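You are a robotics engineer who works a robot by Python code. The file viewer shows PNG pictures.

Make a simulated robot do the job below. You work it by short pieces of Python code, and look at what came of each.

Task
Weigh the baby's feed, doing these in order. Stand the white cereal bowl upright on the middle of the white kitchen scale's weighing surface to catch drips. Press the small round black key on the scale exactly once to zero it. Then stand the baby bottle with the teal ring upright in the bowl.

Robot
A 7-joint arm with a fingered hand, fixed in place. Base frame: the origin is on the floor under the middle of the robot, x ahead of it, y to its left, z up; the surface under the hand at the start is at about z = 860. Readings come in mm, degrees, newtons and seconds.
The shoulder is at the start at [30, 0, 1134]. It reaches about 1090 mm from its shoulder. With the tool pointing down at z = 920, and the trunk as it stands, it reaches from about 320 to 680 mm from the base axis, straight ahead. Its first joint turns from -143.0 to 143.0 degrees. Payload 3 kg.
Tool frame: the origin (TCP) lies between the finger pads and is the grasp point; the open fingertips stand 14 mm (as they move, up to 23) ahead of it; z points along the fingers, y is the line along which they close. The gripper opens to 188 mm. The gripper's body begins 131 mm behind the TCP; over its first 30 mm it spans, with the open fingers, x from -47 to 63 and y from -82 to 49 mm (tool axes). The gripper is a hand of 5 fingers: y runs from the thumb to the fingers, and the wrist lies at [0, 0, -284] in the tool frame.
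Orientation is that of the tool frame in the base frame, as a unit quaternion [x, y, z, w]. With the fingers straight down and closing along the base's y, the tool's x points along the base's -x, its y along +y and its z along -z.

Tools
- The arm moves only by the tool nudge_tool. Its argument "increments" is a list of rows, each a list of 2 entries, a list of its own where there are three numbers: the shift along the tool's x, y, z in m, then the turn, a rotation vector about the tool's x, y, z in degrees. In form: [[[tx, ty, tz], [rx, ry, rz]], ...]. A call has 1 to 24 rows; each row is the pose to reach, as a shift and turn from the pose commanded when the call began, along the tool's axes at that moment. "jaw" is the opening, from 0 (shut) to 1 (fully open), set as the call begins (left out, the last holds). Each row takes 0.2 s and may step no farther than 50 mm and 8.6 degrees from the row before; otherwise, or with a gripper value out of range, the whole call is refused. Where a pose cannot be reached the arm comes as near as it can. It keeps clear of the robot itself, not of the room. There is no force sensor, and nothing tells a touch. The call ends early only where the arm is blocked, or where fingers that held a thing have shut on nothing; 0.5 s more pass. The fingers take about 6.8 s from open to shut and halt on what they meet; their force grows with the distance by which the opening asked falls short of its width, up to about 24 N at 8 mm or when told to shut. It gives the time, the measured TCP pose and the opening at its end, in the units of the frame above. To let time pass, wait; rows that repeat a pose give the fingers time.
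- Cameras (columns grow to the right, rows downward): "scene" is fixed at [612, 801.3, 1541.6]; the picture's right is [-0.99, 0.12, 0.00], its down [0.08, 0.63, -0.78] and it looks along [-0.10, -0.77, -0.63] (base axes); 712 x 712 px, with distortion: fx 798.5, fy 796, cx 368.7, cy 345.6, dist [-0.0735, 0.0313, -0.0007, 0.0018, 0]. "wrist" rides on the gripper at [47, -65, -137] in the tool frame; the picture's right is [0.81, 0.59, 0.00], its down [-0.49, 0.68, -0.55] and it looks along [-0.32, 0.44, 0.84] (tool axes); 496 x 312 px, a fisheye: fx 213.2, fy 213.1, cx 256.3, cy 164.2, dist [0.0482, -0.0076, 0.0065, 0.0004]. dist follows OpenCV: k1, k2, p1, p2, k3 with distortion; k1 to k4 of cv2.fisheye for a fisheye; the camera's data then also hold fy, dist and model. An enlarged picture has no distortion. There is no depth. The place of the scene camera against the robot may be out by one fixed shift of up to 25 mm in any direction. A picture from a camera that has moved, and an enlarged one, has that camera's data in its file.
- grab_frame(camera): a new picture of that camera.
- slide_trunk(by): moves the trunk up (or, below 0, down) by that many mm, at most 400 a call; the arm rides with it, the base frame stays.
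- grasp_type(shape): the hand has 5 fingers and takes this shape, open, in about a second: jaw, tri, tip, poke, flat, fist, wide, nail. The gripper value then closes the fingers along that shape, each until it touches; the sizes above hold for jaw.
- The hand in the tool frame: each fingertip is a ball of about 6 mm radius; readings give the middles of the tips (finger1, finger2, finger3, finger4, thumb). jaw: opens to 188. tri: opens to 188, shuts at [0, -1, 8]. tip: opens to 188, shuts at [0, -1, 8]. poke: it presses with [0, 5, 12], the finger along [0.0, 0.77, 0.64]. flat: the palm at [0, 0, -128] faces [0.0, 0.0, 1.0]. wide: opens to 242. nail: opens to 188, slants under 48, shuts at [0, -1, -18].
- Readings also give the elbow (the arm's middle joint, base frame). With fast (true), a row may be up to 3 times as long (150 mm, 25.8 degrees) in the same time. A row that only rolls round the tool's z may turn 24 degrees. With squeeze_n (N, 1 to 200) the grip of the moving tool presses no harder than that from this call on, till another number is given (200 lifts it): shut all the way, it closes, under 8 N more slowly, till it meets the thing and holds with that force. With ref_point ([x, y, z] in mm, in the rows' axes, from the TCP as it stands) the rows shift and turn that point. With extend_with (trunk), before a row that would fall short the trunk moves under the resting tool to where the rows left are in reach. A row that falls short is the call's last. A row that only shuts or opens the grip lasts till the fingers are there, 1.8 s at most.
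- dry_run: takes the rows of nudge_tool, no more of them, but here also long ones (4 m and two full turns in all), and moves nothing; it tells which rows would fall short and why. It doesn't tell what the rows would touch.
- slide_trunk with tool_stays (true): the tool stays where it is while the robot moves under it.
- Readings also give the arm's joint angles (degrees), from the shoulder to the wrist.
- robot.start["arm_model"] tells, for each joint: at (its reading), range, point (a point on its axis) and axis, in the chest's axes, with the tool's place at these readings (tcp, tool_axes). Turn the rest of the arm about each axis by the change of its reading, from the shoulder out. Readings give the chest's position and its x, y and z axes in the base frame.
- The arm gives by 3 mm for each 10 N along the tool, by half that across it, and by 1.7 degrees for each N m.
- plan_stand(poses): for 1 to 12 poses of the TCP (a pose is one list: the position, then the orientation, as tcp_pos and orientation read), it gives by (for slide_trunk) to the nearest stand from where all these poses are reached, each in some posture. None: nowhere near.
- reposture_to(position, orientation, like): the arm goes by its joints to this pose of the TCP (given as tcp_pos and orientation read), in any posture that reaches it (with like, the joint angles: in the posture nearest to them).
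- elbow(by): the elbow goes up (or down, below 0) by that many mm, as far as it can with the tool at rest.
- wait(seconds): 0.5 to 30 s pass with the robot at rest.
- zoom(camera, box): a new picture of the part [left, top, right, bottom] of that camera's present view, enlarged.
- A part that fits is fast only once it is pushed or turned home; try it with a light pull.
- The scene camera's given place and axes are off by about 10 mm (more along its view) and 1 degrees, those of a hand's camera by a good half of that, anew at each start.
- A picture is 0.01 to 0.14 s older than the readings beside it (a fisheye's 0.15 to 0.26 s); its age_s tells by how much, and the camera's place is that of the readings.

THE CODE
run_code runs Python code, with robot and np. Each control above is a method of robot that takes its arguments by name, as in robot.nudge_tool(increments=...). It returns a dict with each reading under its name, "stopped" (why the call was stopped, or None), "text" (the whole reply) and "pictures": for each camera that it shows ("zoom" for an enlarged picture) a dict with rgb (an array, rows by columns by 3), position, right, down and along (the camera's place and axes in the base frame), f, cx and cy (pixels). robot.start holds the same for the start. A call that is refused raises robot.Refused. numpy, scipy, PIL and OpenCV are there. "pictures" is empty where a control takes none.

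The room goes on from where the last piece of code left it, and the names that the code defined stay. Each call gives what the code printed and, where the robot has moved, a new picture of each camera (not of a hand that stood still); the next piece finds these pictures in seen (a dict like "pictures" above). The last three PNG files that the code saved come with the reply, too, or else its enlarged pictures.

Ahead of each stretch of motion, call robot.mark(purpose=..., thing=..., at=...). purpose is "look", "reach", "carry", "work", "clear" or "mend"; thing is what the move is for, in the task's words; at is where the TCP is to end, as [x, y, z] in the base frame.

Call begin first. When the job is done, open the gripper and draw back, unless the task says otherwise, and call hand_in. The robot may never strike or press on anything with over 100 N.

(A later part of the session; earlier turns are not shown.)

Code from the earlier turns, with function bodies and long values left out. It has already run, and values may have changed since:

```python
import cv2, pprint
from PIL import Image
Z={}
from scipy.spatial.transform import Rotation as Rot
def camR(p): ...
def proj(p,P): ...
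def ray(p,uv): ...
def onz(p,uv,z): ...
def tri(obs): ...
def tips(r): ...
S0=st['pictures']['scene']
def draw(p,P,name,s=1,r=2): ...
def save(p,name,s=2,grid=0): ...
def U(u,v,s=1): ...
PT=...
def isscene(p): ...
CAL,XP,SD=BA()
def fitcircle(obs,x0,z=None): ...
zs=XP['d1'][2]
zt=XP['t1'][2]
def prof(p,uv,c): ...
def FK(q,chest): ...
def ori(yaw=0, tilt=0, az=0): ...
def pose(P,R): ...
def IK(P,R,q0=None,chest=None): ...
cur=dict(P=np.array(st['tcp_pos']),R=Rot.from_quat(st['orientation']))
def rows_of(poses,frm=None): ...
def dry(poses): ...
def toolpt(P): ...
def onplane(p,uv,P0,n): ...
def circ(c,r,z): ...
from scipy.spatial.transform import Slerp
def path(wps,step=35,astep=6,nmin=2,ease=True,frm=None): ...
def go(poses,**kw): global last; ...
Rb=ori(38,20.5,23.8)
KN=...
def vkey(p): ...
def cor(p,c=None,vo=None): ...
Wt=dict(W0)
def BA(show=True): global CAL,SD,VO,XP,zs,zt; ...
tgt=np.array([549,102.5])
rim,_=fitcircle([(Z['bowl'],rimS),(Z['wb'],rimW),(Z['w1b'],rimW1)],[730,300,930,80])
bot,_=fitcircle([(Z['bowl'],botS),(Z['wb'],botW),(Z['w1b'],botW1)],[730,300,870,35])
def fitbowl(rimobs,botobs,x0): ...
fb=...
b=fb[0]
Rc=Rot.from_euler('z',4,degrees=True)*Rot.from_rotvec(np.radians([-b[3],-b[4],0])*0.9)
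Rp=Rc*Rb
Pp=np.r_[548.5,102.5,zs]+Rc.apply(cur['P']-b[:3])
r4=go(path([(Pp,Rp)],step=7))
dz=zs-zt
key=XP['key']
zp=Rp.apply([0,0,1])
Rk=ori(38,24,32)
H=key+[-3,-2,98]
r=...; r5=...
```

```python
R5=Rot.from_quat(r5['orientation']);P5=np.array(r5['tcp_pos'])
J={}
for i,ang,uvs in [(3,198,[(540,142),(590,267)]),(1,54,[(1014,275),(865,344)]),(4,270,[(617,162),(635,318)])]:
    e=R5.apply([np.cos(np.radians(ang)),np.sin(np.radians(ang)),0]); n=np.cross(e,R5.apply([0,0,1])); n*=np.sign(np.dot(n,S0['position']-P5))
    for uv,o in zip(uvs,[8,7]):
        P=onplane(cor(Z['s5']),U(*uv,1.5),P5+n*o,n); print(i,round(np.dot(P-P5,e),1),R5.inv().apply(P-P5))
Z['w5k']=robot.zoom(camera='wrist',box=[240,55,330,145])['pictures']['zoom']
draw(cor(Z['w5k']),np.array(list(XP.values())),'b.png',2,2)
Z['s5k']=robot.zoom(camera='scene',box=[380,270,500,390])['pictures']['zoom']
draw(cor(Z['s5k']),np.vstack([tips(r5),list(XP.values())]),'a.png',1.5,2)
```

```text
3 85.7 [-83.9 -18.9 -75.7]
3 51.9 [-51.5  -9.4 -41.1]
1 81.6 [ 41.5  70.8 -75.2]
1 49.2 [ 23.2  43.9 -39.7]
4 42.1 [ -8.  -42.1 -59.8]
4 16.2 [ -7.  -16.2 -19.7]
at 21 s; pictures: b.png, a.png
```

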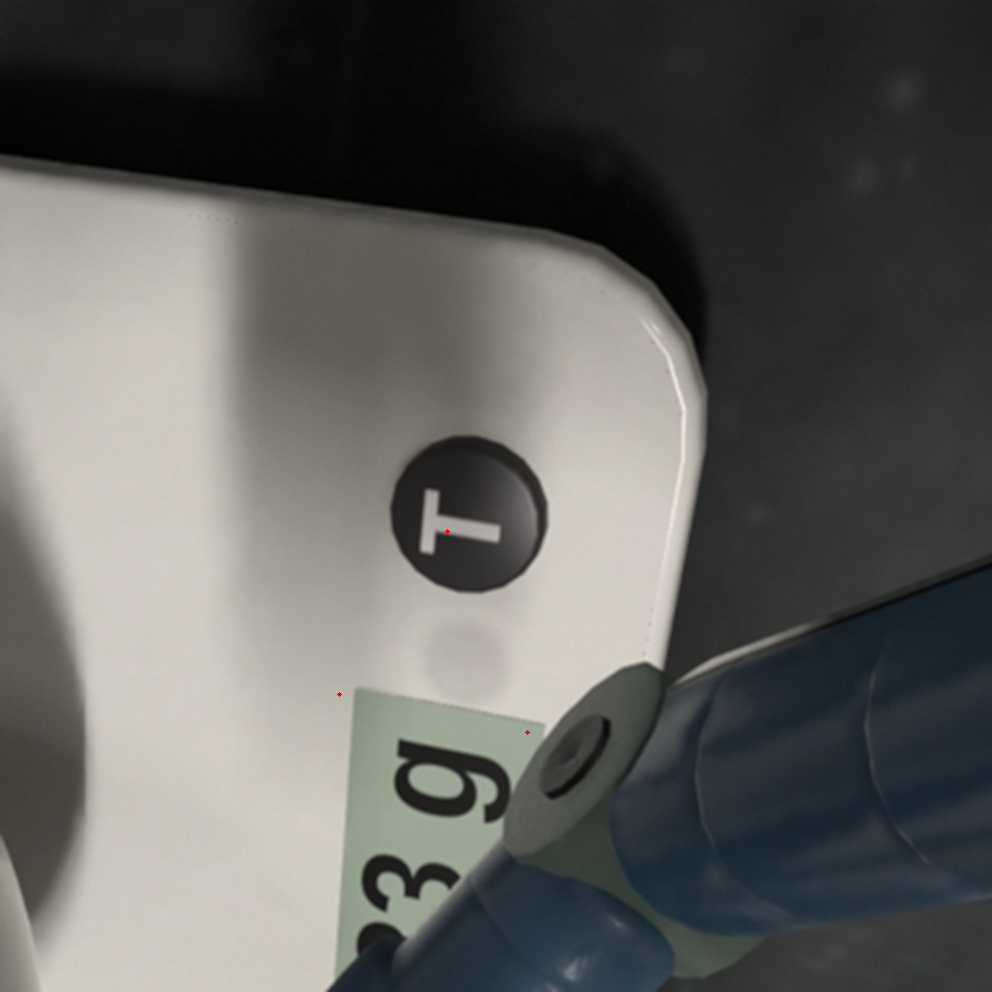

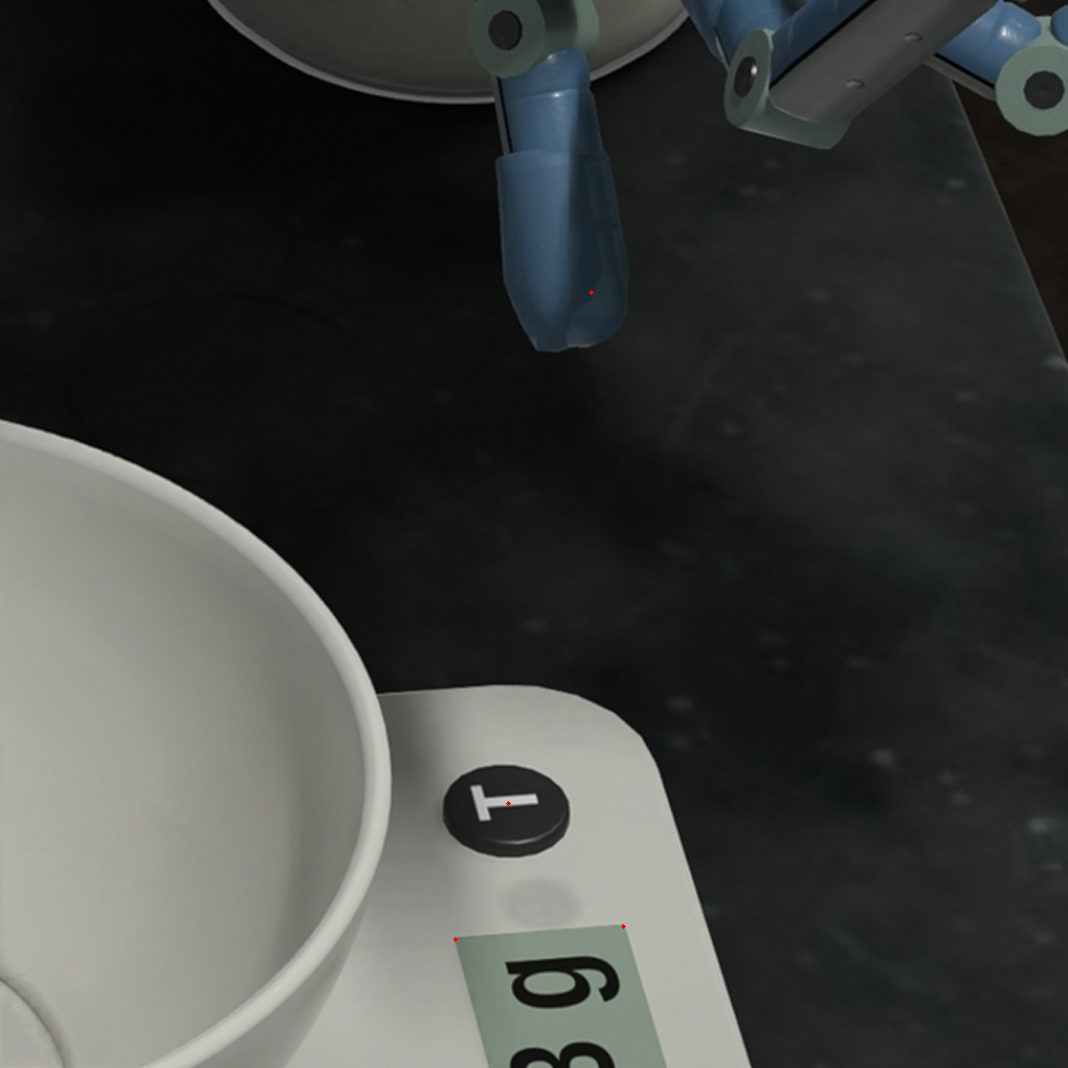

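```python
def poke_pts():
    pts=[]
    for ang in [-18,54,126,198]:
        e=np.array([np.cos(np.radians(ang)),np.sin(np.radians(ang)),0]); ch=[(38,-130),(85,-75),(51,-40),(14,-48)]
        for (ra,za),(rb,zb_) in zip(ch[:-1],ch[1:]):
            for t in np.linspace(0,1,12): pts.append(e*(ra+(rb-ra)*t)+[0,0,za+(zb_-za)*t])
    return np.array(pts)
tipT=np.array([-0.2,6.7,7.7])
Kp=np.array([key[0]-2.5,key[1],885.0])-Rk.apply(tipT)
X=Kp+Rk.apply(poke_pts()); RM=circ(tgt,rim[3],rim[2]+dz)
cl=np.linalg.norm(X[:,None]-RM[None],axis=2).min(); print('clear',cl,'lowest',X[:,2].min(),Kp)
pp=path([(Kp+[0,0,14],Rk)],step=24)+[(Kp+[0,0,h],Rk) for h in (9,5,2,0)]
d=dry(pp);print(d)
if cl>15 and d.startswith('every'):
    robot.mark(purpose='work',thing='small round black key on the scale',at=Kp.tolist())
    r6=go(pp);print(tips(r6))
    Z['s6k']=robot.zoom(camera='scene',box=[375,295,495,415])['pictures']['zoom']
    draw(cor(Z['s6k']),np.vstack([tips(r6),list(XP.values())]),'a.png',1.5,2)
    Z['w6k']=robot.zoom(camera='wrist',box=[210,130,300,220])['pictures']['zoom'];save(Z['w6k'],'b.png')
```

```text
clear 18.84124097391349 lowest 909.829877807352 [443.6  39.8 892.2]
every row is in reach
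fingertips at the last pose, as now bent (base frame): [[421.0, 20.0, 929.0], [415.0, 35.0, 932.0], [426.0, 43.0, 939.0], [440.0, 34.0, 943.0], [442.0, 48.0, 885.0]]
t: 23.6
tcp_pos: [443.4, 40.6, 892.5]
orientation: [-0.318, 0.925, 0.046, 0.202]
opening: 0.0
shape: poke
fingertips: [[14.9, -4.8, -51.0], [9.1, 12.7, -51.2], [-8.5, 13.4, -51.2], [-15.2, -4.9, -51.3], [-0.2, 1.0, 6.7]]
joint angles: [6.2, 15.2, 11.1, 35.4, -10.9, -7.8, -141.7]
elbow: [335.7, -89.3, 1378.0]
joints allow a turn about the tool's z of: [360.0, -130.0]
trunk travel left (down, up): [-242.0, 248.0]
chest position: [-0.8, 0.6, 1219.7]
chest axes: [[1.0, 0.0, 0.0001], [0.0, 1.0, 0.0], [-0.0001, 0.0, 1.0]]
stopped None err [-0.2  0.8  0.3] [-0.1  0.  -0.1]
[[418.1  17.4 933.3]
 [411.5  34.6 935.1]
 [423.7  45.1 942.1]
 [439.6  34.4 945.7]
 [445.2  42.9 886.4]]
at 25 s; pictures: scene, wrist, a.png, b.png
```

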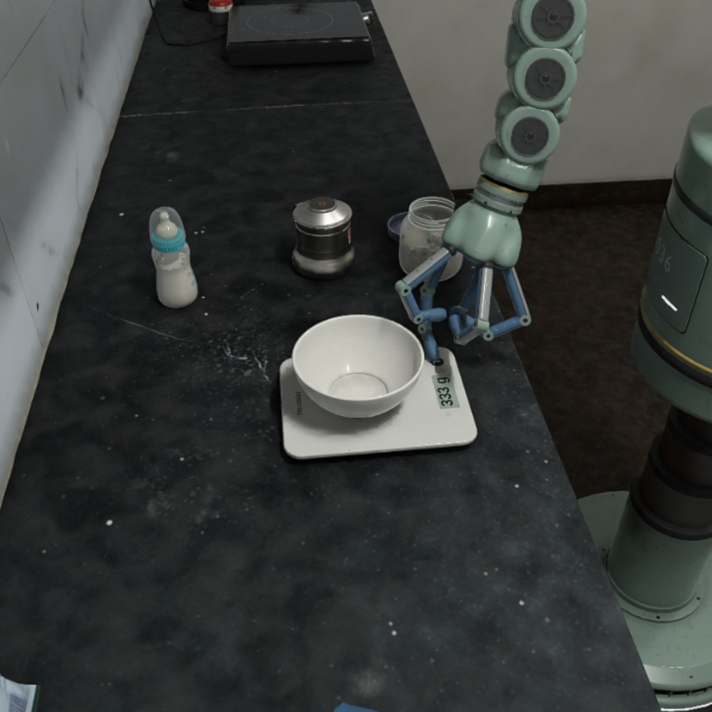

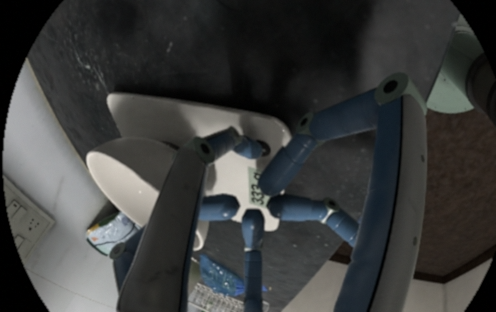

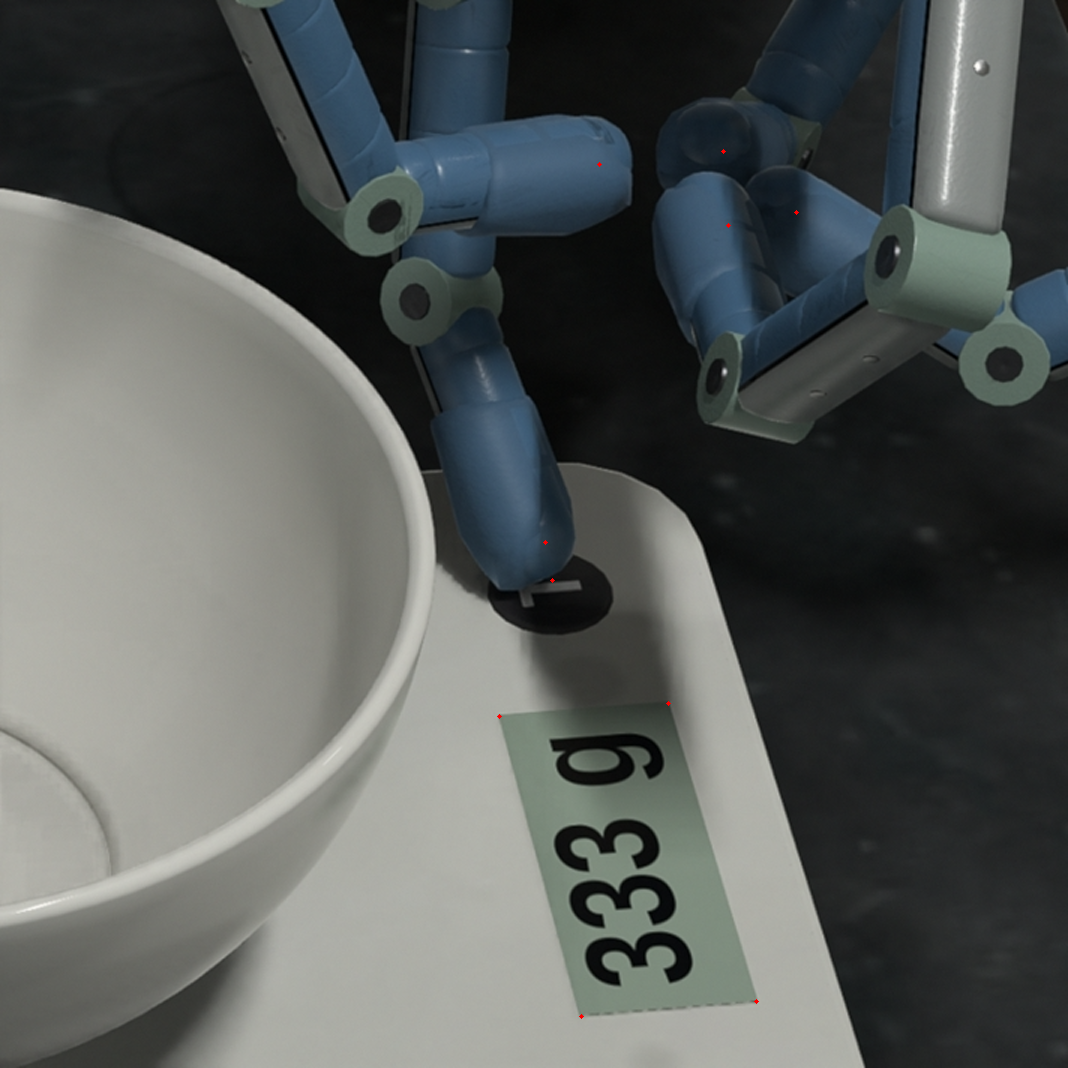

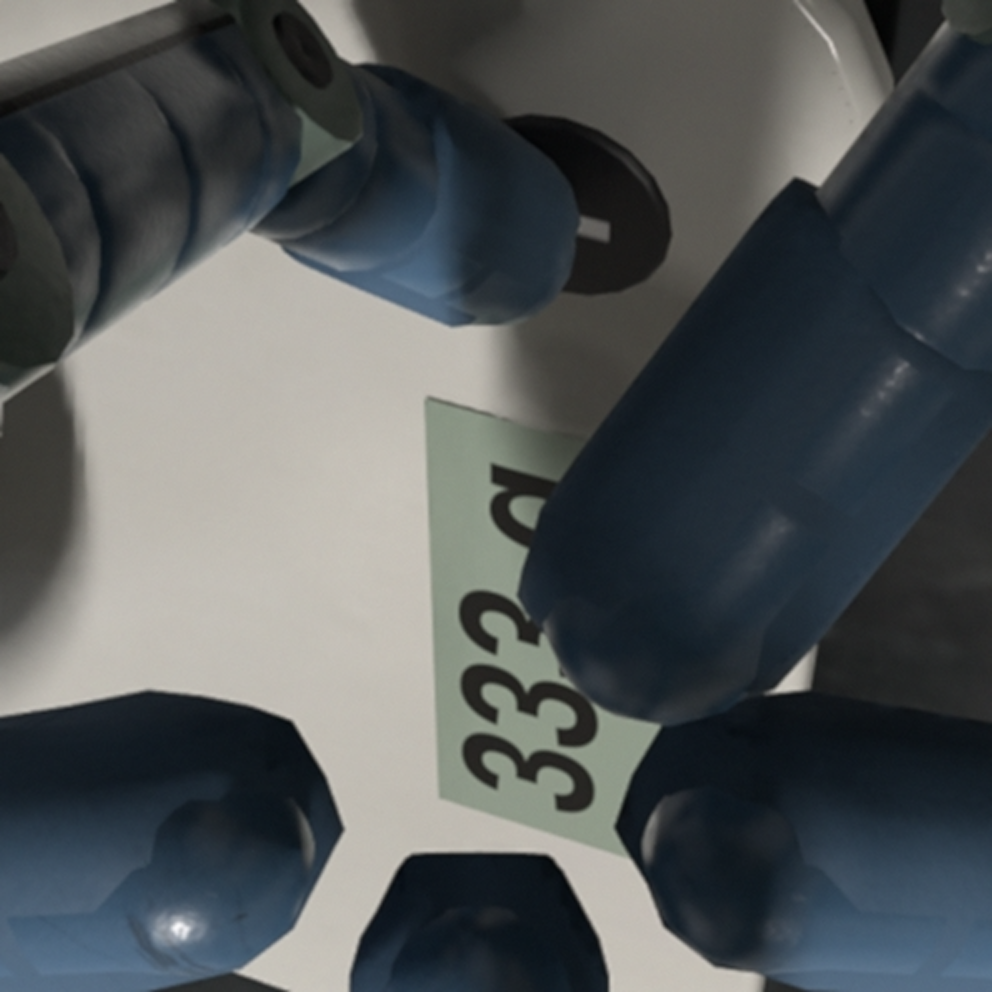

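```python
Z['s6k2']=robot.zoom(camera='scene',box=[380,270,500,390])['pictures']['zoom']
A=Z['s5k']['rgb'][480:590,275:395];B=Z['s6k2']['rgb'][480:590,275:395]
def gam(x,g): return (255*(x/255.)**g).astype(np.uint8)
Image.fromarray(cv2.resize(np.hstack([gam(A,.6),gam(B,.5)]),None,fx=6,fy=6,interpolation=cv2.INTER_CUBIC)).save('a.png')
save(robot.zoom(camera='scene',box=[375,295,495,415])['pictures']['zoom'],'b.png',1)
```

```text
at 26 s; pictures: a.png, b.png
```

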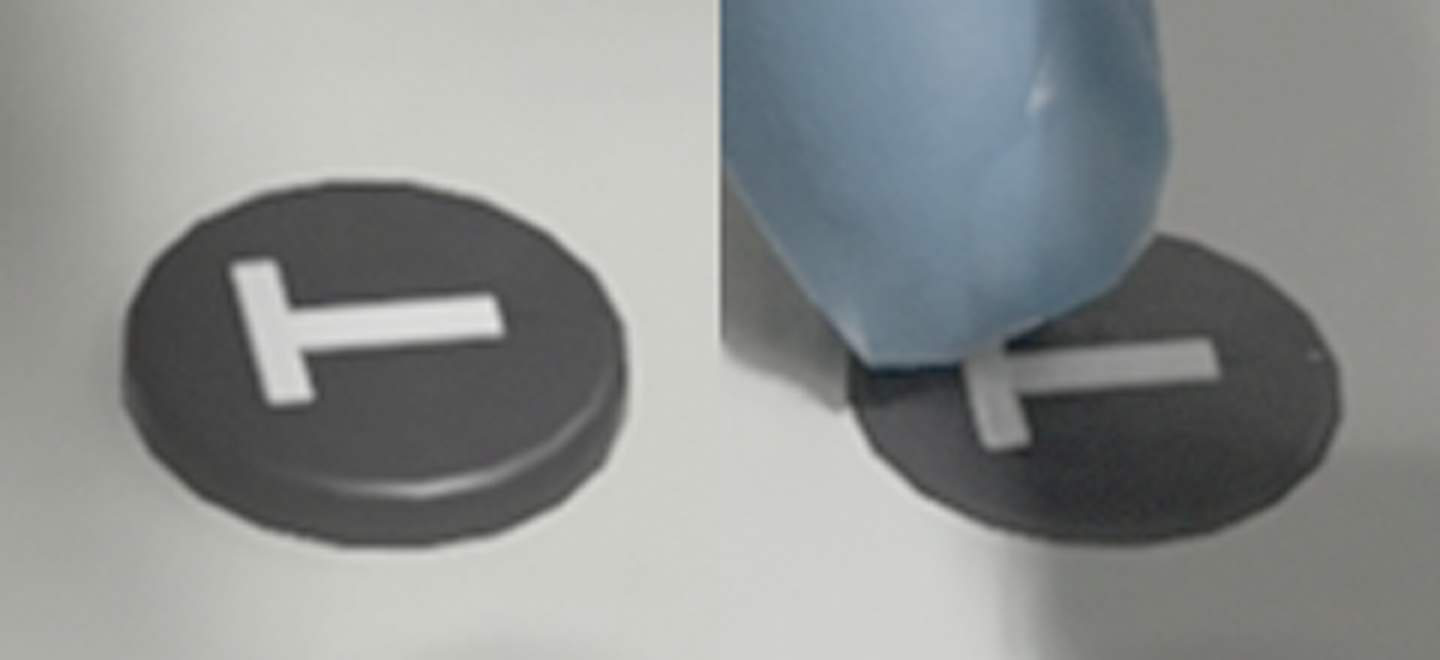

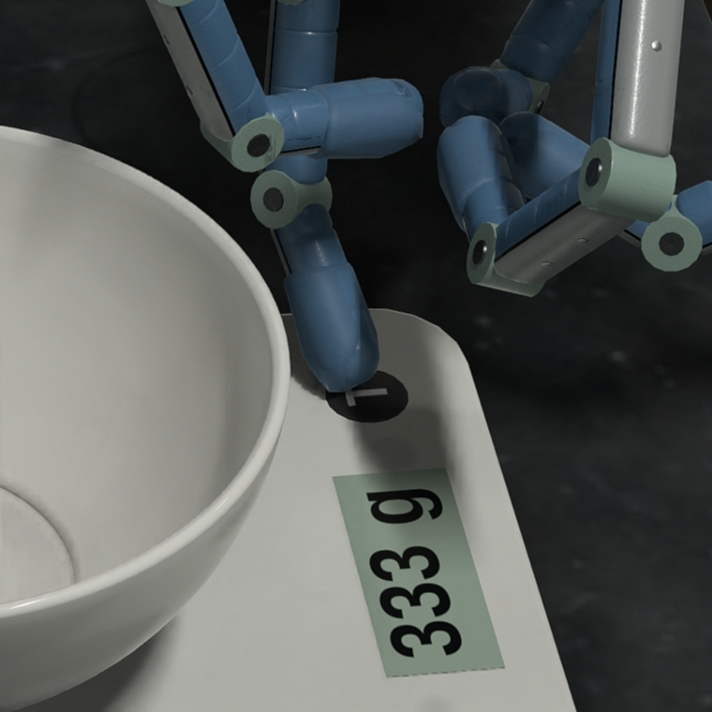

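```python
H2=Kp+[0,-3,100]
robot.mark(purpose='clear',thing='small round black key on the scale',at=H2.tolist())
r7=go(path([(H2,Rk)],step=30))
save(robot.zoom(camera='scene',box=[270,260,490,480])['pictures']['zoom'],'b.png',1)
```

```text
t: 27.9
tcp_pos: [444.5, 38.0, 992.5]
orientation: [-0.318, 0.925, 0.045, 0.202]
opening: 0.0
shape: poke
fingertips: [[14.9, -4.8, -51.0], [9.1, 12.7, -51.2], [-8.5, 13.4, -51.2], [-15.2, -4.9, -51.3], [0.3, -0.4, 8.6]]
joint angles: [7.0, 8.5, 9.4, 35.8, -9.1, -2.1, -136.6]
elbow: [281.0, -75.0, 1474.9]
joints allow a turn about the tool's z of: [360.0, -140.0]
trunk travel left (down, up): [-242.0, 248.0]
chest position: [-0.5, 0.6, 1219.7]
chest axes: [[1.0, 0.0, -0.0001], [0.0, 1.0, 0.0], [0.0001, 0.0, 1.0]]
stopped None err [0.9 1.2 0.3] [-0.2  0.  -0.1]
at 28 s; pictures: scene, wrist, b.png
```

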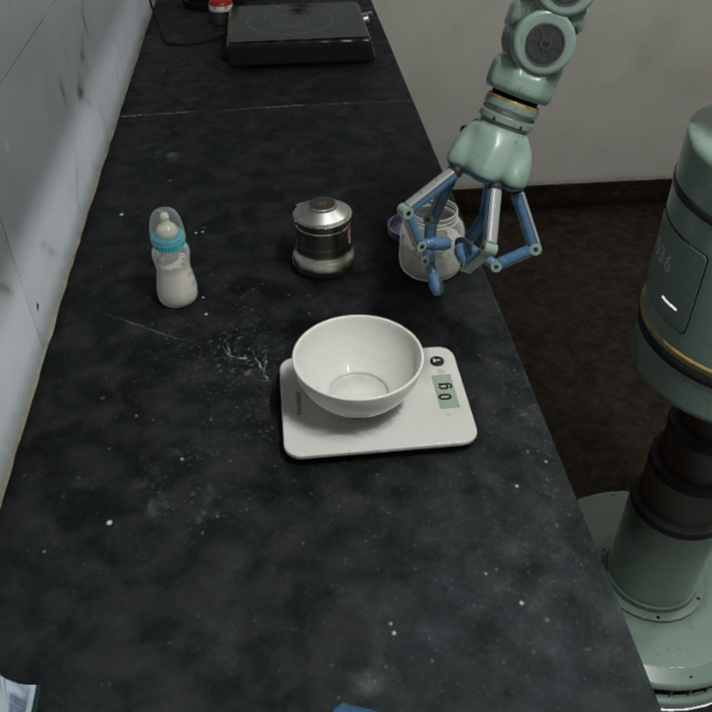

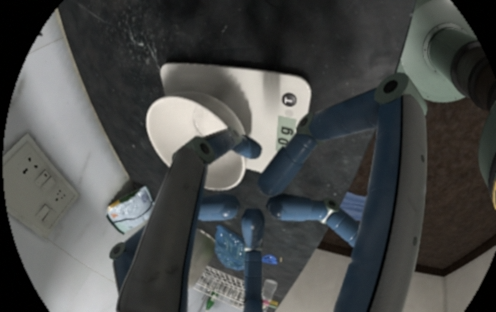

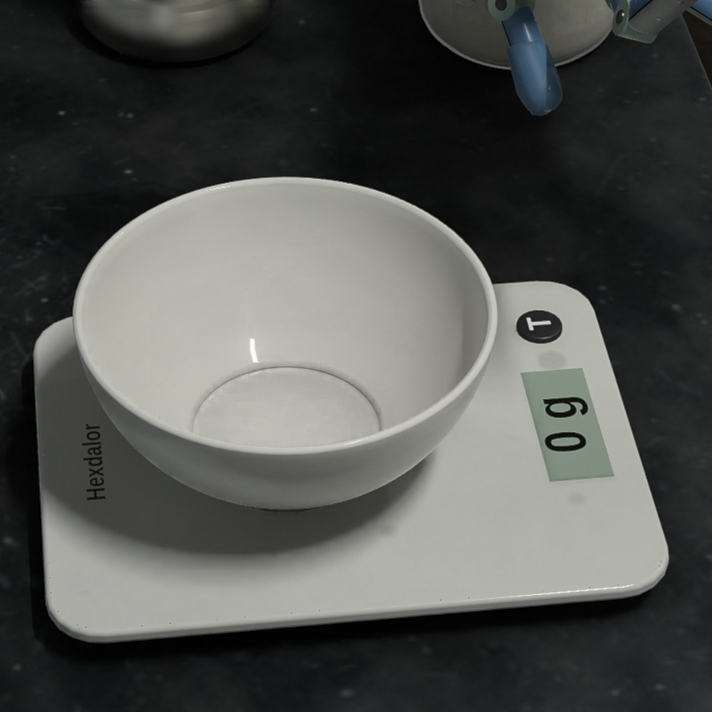

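```python
PT['key'][1].append((Z['w5k'],U(464,521,2)));PT['d1'][1].append((Z['w5k'],U(356,687,2)));PT['d2'][1].append((Z['w5k'],U(546,724,2)))
BA()
bb,_=fitcircle([(Z['bottle'],[(272,592),(290,618),(320,636),(360,643),(410,636),(450,616),(475,588)])],[770,-155,868,28],z=zt+4);print(bb,_)
cB=bb[:2]; az=np.degrees(np.arctan2(cB[1],cB[0]-30))
Rt=ori(42,22,az); ztl=Rt.apply([0,0,1])
Gt=np.r_[cB,zt+83]-ztl*8; preT=Gt+[-6,1,70]
pp=path([(np.array([680,-98,1045]),Slerp([0,1],Rot.concatenate([Rk,Rt]))(0.8)),(preT,Rt)],step=30)
d=dry(pp+[(Gt,Rt)]);print(len(pp),Gt,d)
if d.startswith('every'):
    robot.mark(purpose='reach',thing='baby bottle with the teal ring',at=Gt.tolist())
    print(robot.grasp_type(shape='jaw')['text'])
    r8=go(pp,jaw=0.55);print(tips(r8))
    Z['s8']=robot.zoom(camera='scene',box=[80,130,270,320])['pictures']['zoom']
    draw(cor(Z['s8']),tips(r8),'a.png',1.5,2)
    Z['w8']=robot.zoom(camera='wrist',box=[185,60,325,200])['pictures']['zoom']
    draw(cor(Z['w8']),np.vstack([circ(cB,27,zt+5),circ(cB,23,zt+96),[[*cB,zt+144]],list(XP.values())]),'b.png',2,1)
```

```text
cost 14.180346375802758 cal [-9.8  1.3 22.8  0.4  0.1  0.3  0.4  1.  -2.3 -0.3 -0.5  0. ] z [861.9 879.8] [1.3 1.2]
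[[-0.9  0.3  0.4  0.   0.1 -0. ]
 [-0.8 -0.7 -0.5 -0.1  0.2  0.1]
 [-0.6 -0.3 -0.1  0.2 -0.   0.2]
 [ 2.2  0.2 -3.  -0.2 -0.2 -0.4]]
key [444.4  46.5 882.1] [1.1 1.2 1.3] [0.2 0.2 0.1 0.1]
bdot [ 761.  -132.   892.3] [2.  2.4 2. ] [0.1 0.1]
[2.8, 1.5, 1.7, 1.3, 0.5, 0.3, 0.8, 1.0, 1.7]
[ 776.6 -151.2  876.    26.4] 0.9322055288654845
15 [ 773.7 -150.6  952.4] every row is in reach
fingertips at the last pose, as now bent (base frame): [[748.0, -160.0, 998.0], [741.0, -143.0, 994.0], [754.0, -131.0, 998.0], [769.0, -140.0, 1005.0], [777.0, -151.0, 945.0]]
t: 28.8
tcp_pos: [444.9, 37.3, 993.2]
orientation: [-0.318, 0.925, 0.045, 0.202]
opening: 176.0
shape: jaw
fingertips: [[93.9, -31.3, 8.4], [58.7, 80.4, 8.5], [-58.5, 79.2, 8.1], [-94.2, -31.1, 9.0], [0.2, -99.3, 8.4]]
joint angles: [7.1, 8.5, 9.5, 35.8, -9.1, -2.0, -136.6]
elbow: [280.9, -80.4, 1471.8]
trunk travel left (down, up): [-242.0, 248.0]
chest position: [-0.7, 0.6, 1219.7]
chest axes: [[1.0, 0.0, 0.0], [0.0, 1.0, 0.0], [0.0, 0.0, 1.0]]
t: 32.5
tcp_pos: [764.4, -149.0, 1022.3]
orientation: [-0.351, 0.917, -0.1, 0.159]
opening: 103.7
shape: jaw
fingertips: [[55.1, -17.5, 7.7], [33.4, 47.1, 8.0], [-34.0, 46.5, 8.4], [-54.8, -17.4, 6.7], [0.8, -58.8, 8.2]]
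joint angles: [0.0, 26.5, 7.8, 2.9, -1.3, 22.3, -147.5]
elbow: [456.6, -73.2, 1357.7]
joints allow a turn about the tool's z of: [320.0, -30.0]
trunk travel left (down, up): [-242.0, 248.0]
chest position: [-0.8, 0.4, 1220.0]
chest axes: [[1.0, 0.0, 0.0001], [0.0, 1.0, 0.0001], [-0.0001, -0.0001, 1.0]]
stopped None err [-3.3  0.6 -0.1] [ 0.2  0.3 -0.1]
[[ 739.2 -199.6 1008.1]
 [ 715.  -137.6  993.6]
 [ 762.9  -92.5 1008.3]
 [ 816.  -125.2 1033.4]
 [ 802.8 -193.3 1031.9]]
at 32 s; pictures: scene, wrist, a.png, b.png
```

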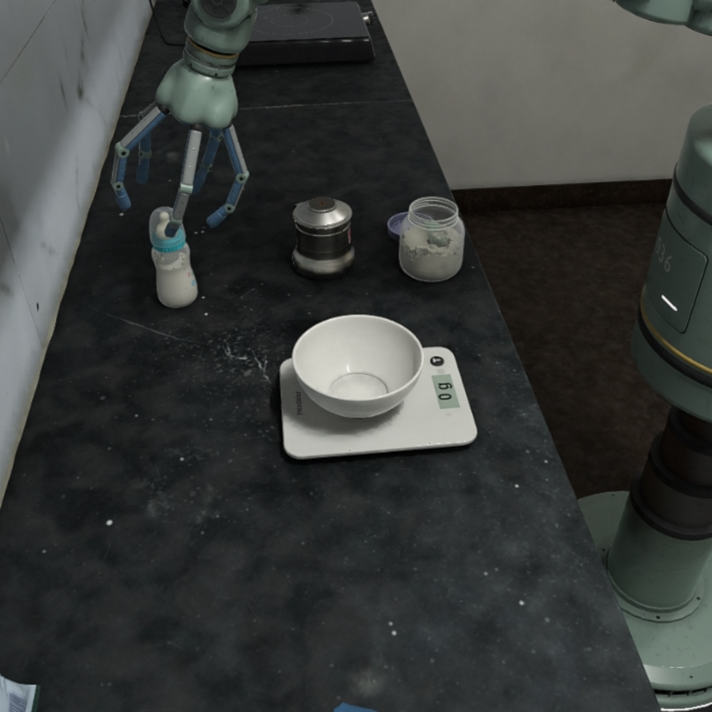

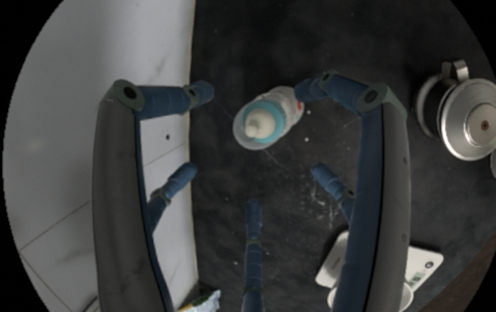

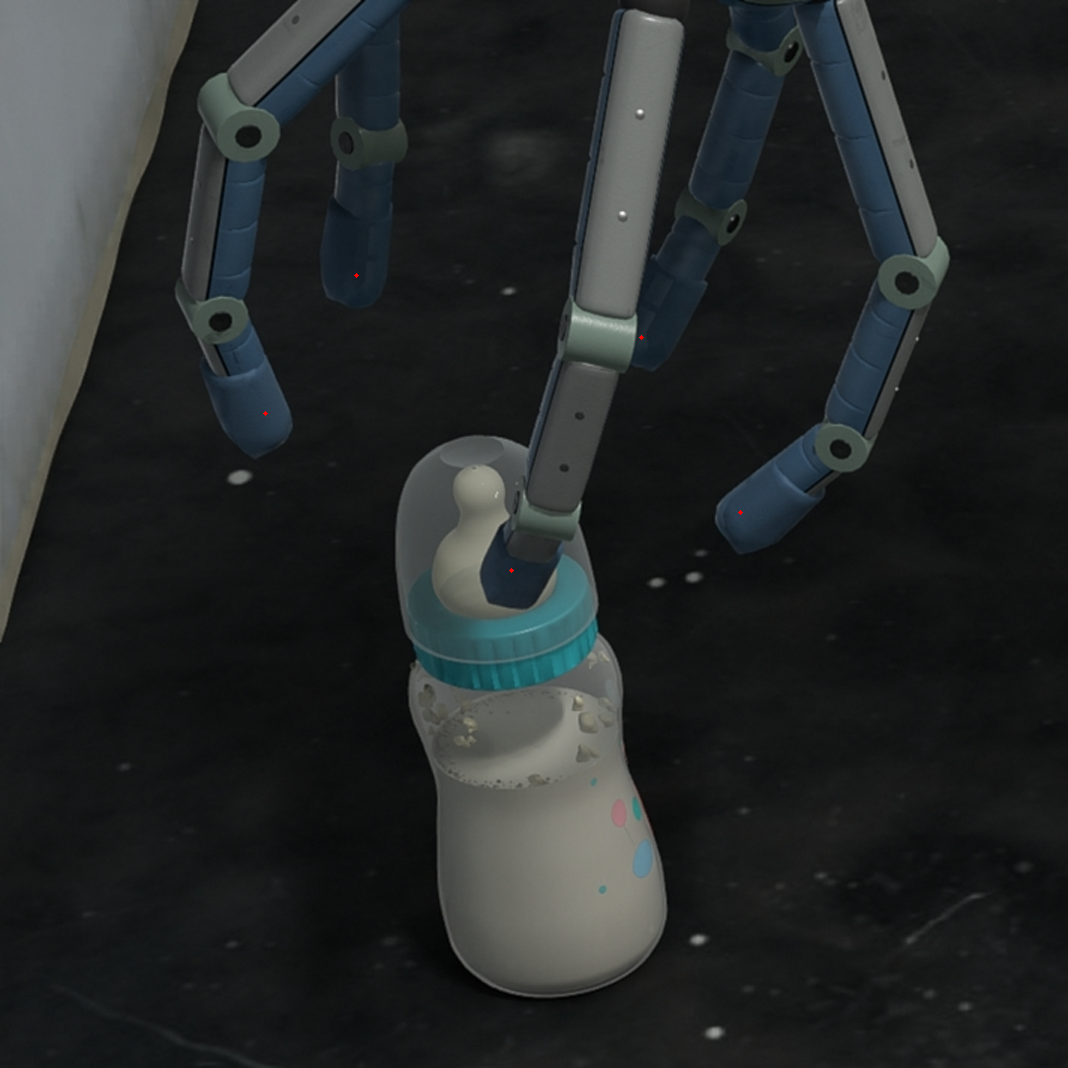

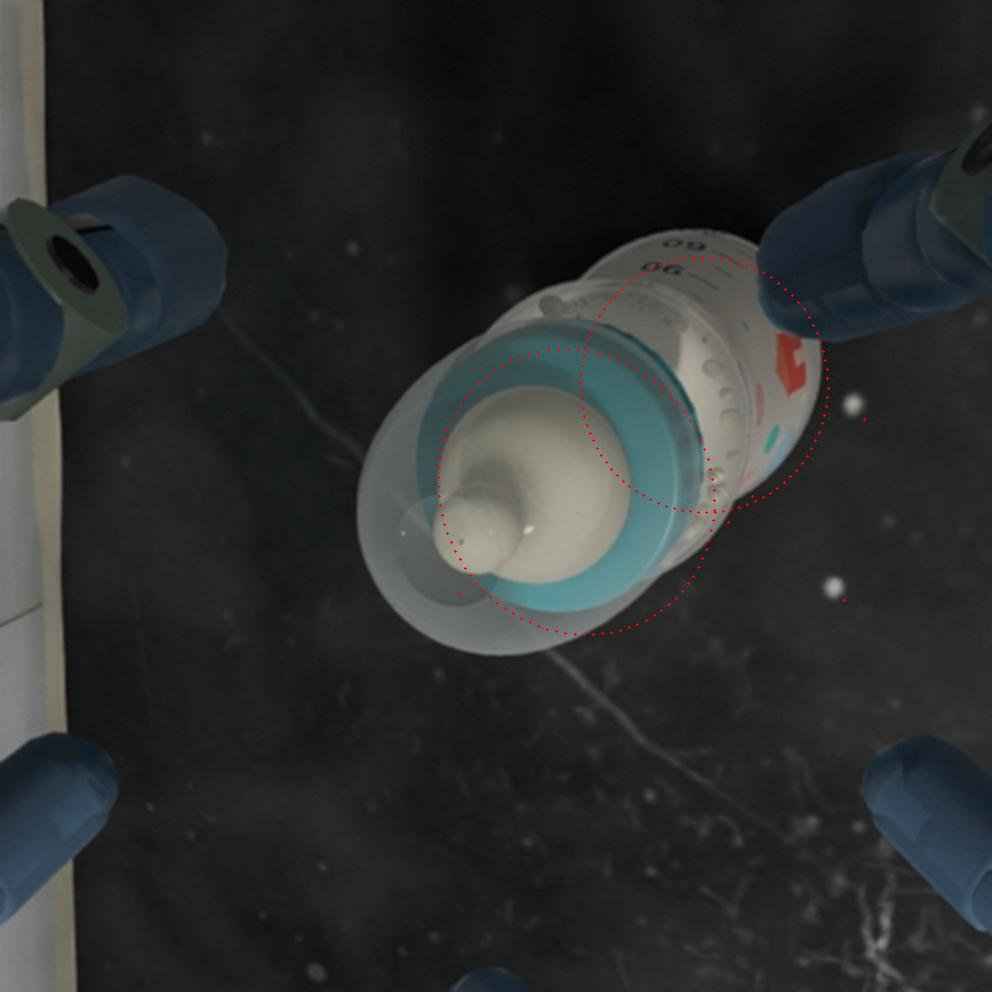

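```python
PT['t9'][1].append((Z['w8'],U(853,404,2)));PT['t10'][1].append((Z['w8'],U(834,587,2)))
PT['teat']=(None,[(Z['bottle'],U(295,126)),(Z['w8'],U(461,541,2))])
PT['cap']=(None,[(Z['bottle'],U(291.5,109.5)),(Z['w8'],U(449,550,2))])
T8=tips(r8)
KN+=[(Z['s8'],U(265,426,1.5),T8[3],2.),(Z['s8'],U(741,519,1.5),T8[1],2.),(Z['s8'],U(357,281,1.5),T8[4],2.)]
BA();print(XP['teat'],XP['cap'],XP['t9'],XP['t10'])
print(fitcircle([(Z['bottle'],[(272,592),(290,618),(320,636),(360,643),(410,636),(450,616),(475,588)])],[770,-155,868,28],z=zt+4))
# the same in the hand's own frame
R8=Rot.from_quat(r8['orientation']); q=cor(Z['w8']); qt=cor(Wt,CAL,{})
def totool(q,X): return qt['position']+(camR(q)@(X-q['position']))@camR(qt)
Xg=np.r_[XP['teat'][:2],zt+83]; xt=totool(q,Xg); print(xt,np.array(r8['tcp_pos'])+R8.apply(xt),cur['P']+Rt.apply(xt))
pb=cor(Z['bottle']);cB=XP['teat'][:2]
print('L',[prof(pb,uv,cB) for uv in [(265,570),(258,510),(257,440),(245,395),(230,345),(236,305),(226,275)]])
print('R',[prof(pb,uv,cB) for uv in [(481,555),(468,480),(441,410),(438,380),(437,330),(415,280),(414,250)]])
```

```text
cost 15.787895447746715 cal [-9.4  1.9 21.4  0.3  0.1  0.2  0.5  1.1 -2.7 -0.3 -0.5  0. ] z [861.7 879.9] [1.1 1.2]
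[[-0.9 -0.   0.3 -0.   0.1 -0. ]
 [-0.6 -0.4 -0.7 -0.1  0.2  0.1]
 [-0.8 -0.6 -0.4  0.1 -0.   0.2]
 [ 1.6 -0.  -3.  -0.2 -0.2 -0.4]
 [ 1.   0.7 -0.1  0.1 -0.1 -0. ]]
key [444.2  45.8 882.2] [0.9 1.  1.2] [0.3 0.2 0.2 0.1]
bdot [ 761.5 -133.3  892.7] [1.4 2.  1.9] [0.1 0.1]
[3.1, 1.6, 1.7, 1.3, 0.6, 0.6, 0.8, 1.5, 2.2, 1.8, 0.6, 0.3]
[ 777.3 -155.6 1000.6] [ 777.2 -155.7 1005. ] [ 742.6 -152.8  861.7] [ 737.2 -112.3  861.7]
(array([ 777.3, -153.3, -302.9,   26.4]), np.float64(0.9470462664176651))
[13.2  8.3 77.5] [ 778.1 -157.4  944.9] [ 781.8 -158.2  945.1]
L [(28.0, 874.1), (26.7, 892.8), (23.4, 913.7), (24.1, 927.5), (25.3, 942.7), (21.9, 953.7), (22.9, 962.6)]
R [(27.0, 867.9), (26.9, 891.8), (23.1, 914.2), (23.6, 923.3), (25.4, 938.1), (22.1, 953.3), (23.1, 961.9)]
at 32 s; pictures: none, as the robot has not moved
```

```python
Gt=np.array([778.7,-156.8,zt+82])-ztl*8
pp=path([(Gt+[-1,0,45],Rt),(Gt,Rt)],step=20); d=dry(pp);print(d)
if d.startswith('every'):
    robot.mark(purpose='reach',thing='baby bottle with the teal ring',at=Gt.tolist())
    r9=go(pp,jaw=0.45);print(tips(r9),tips(r9).mean(0))
    Z['s9']=robot.zoom(camera='scene',box=[80,130,270,320])['pictures']['zoom']
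    draw(cor(Z['s9']),tips(r9),'a.png',1.5,2)
    Z['w9']=robot.zoom(camera='wrist',box=[165,75,345,255])['pictures']['zoom']
    draw(cor(Z['w9']),np.vstack([circ(cB,27,zt+10),circ(cB,23,zt+96),list(XP.values())]),'b.png',2,1)
```

```text
every row is in reach
fingertips at the last pose, as now bent (base frame): [[751.0, -207.0, 938.0], [726.0, -145.0, 922.0], [774.0, -99.0, 937.0], [828.0, -132.0, 962.0], [814.0, -199.0, 961.0]]
t: 34.1
tcp_pos: [775.0, -155.7, 951.2]
orientation: [-0.351, 0.917, -0.102, 0.16]
opening: 84.7
shape: jaw
fingertips: [[46.0, -14.8, 8.0], [28.4, 38.7, 7.2], [-27.6, 39.1, 6.9], [-45.8, -15.0, 7.3], [0.2, -48.2, 7.1]]
joint angles: [1.9, 29.9, 6.9, 1.2, 1.7, 21.1, -148.0]
elbow: [465.0, -81.0, 1299.5]
joints allow a turn about the tool's z of: [320.0, -30.0]
trunk travel left (down, up): [-242.0, 248.0]
chest position: [-0.7, 0.6, 1220.0]
chest axes: [[1.0, 0.0, 0.0], [0.0, 1.0, 0.0], [0.0, 0.0, 1.0]]
stopped None err [-0.8  0.5  0.1] [ 0.   0.1 -0.1]
[[ 754.7 -198.3  938. ]
 [ 734.  -147.1  926.6]
 [ 773.  -108.9  939.2]
 [ 819.  -136.3  959.1]
 [ 806.9 -191.7  959. ]] [ 777.5 -156.4  944.4]
at 34 s; pictures: scene, wrist, a.png, b.png
```

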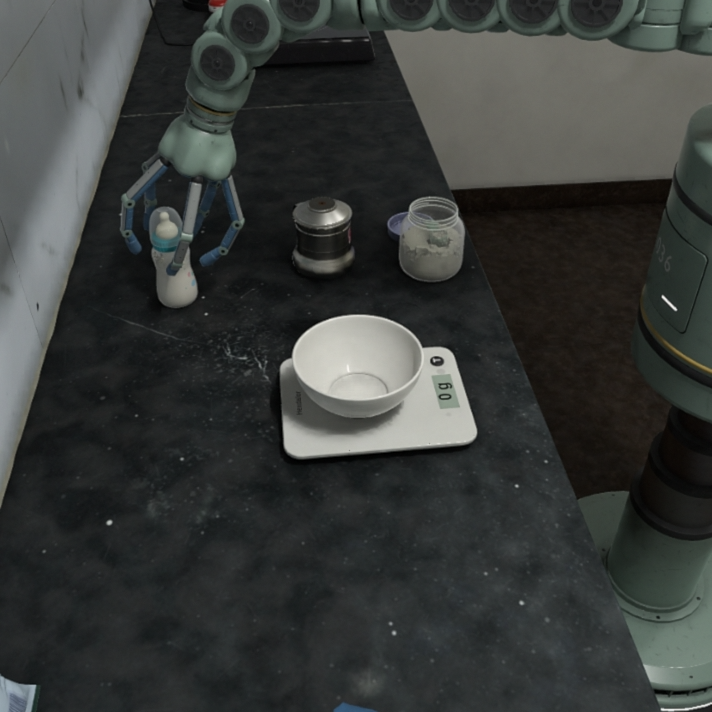

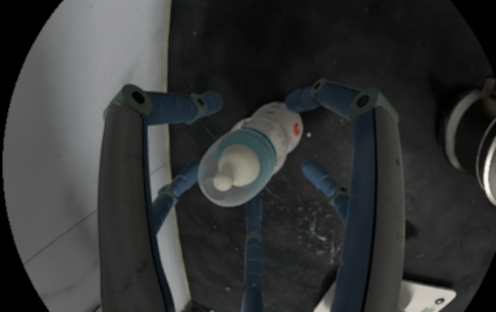

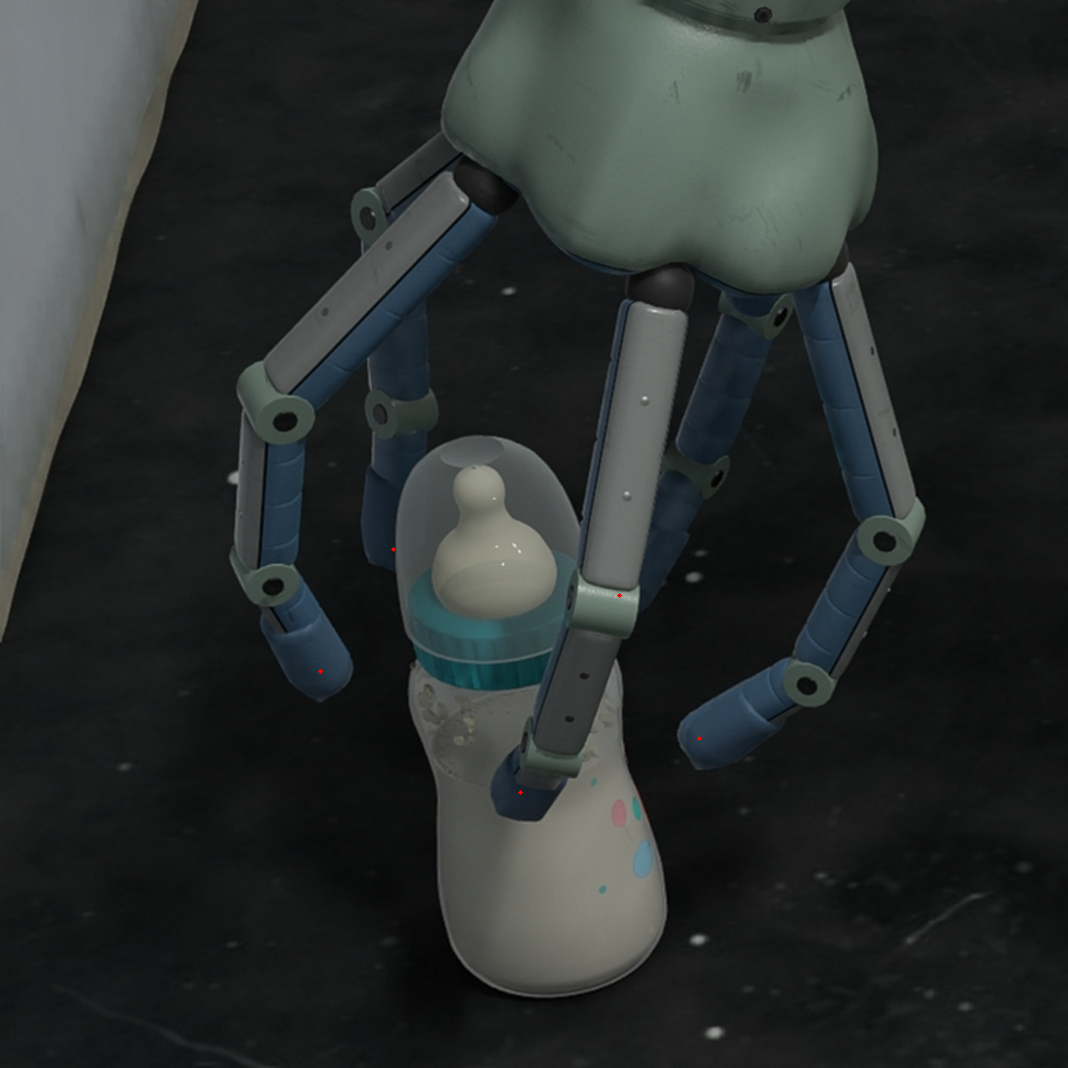

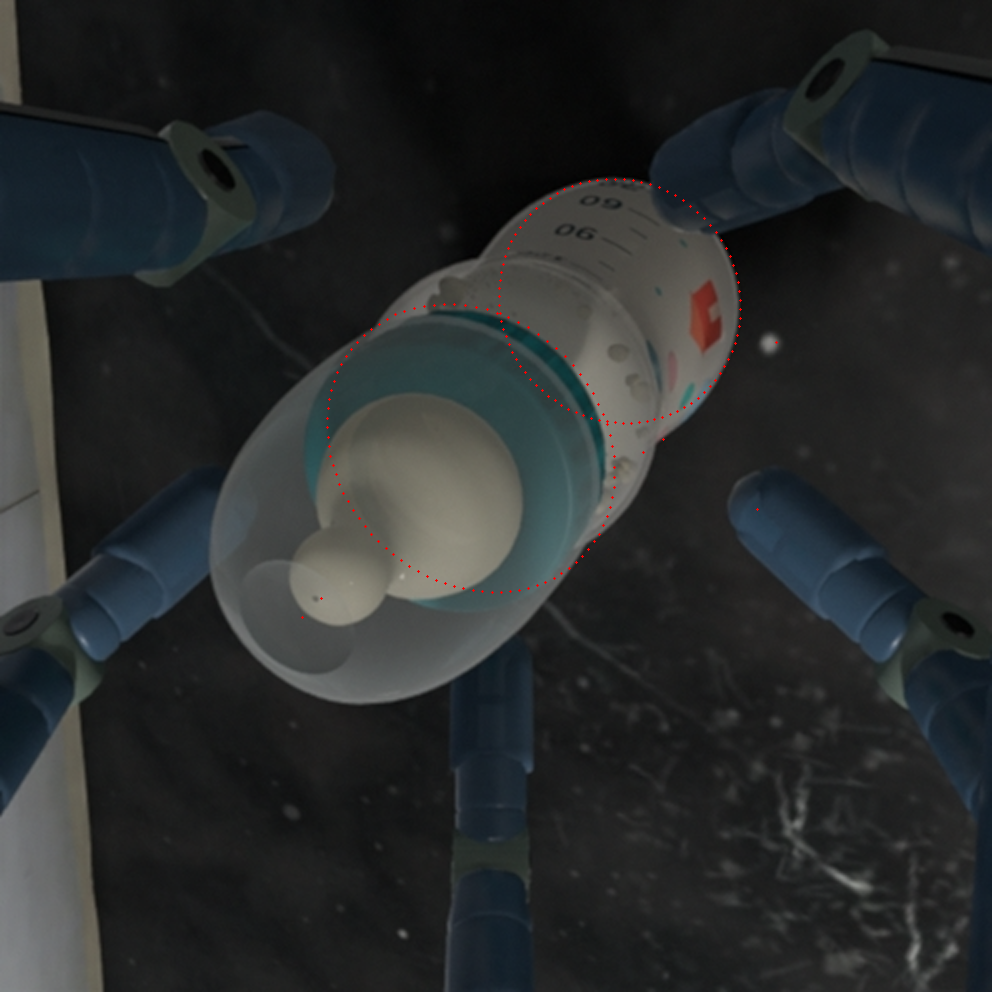

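```python
r10=go([(Gt,Rt)],jaw=0,squeeze_n=10);print(tips(r10),tips(r10).mean(0))
def bmodel(b): return np.vstack([circ(b,27,b[2]+8),circ(b,23,b[2]+96),[[b[0],b[1],b[2]+138.9],[b[0],b[1],b[2]+143.3]]])
Z['s10']=robot.zoom(camera='scene',box=[80,130,270,320])['pictures']['zoom']
draw(cor(Z['s10']),bmodel([*cB,zt]),'a.png',1.5,1)
Z['w10']=robot.zoom(camera='wrist',box=[165,75,345,255])['pictures']['zoom']
draw(cor(Z['w10']),bmodel([*cB,zt]),'b.png',2,1)
```

```text
t: 36.4
tcp_pos: [774.5, -155.3, 951.4]
orientation: [-0.351, 0.917, -0.1, 0.159]
opening: 45.3
shape: jaw
fingertips: [[25.2, -7.9, 7.3], [18.4, 25.2, 6.9], [-16.5, 22.0, 7.1], [-25.5, -8.2, 7.9], [-0.4, -27.3, 6.5]]
joint angles: [1.9, 30.0, 6.9, 1.1, 1.8, 21.3, -148.0]
elbow: [464.0, -78.7, 1294.9]
joints allow a turn about the tool's z of: [320.0, -30.0]
trunk travel left (down, up): [-242.0, 248.0]
chest position: [-0.8, 0.6, 1220.0]
chest axes: [[1.0, 0.0, 0.0001], [0.0, 1.0, 0.0], [-0.0001, 0.0, 1.0]]
stopped None err [-1.3  0.9  0.3] [ 0.2  0.3 -0.1]
[[ 764.3 -178.7  941.4]
 [ 748.6 -149.8  933.5]
 [ 775.2 -128.5  942. ]
 [ 800.3 -144.6  952.1]
 [ 793.9 -175.5  953.5]] [ 776.5 -155.4  944.5]
at 36 s; pictures: scene, wrist, a.png, b.png
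```

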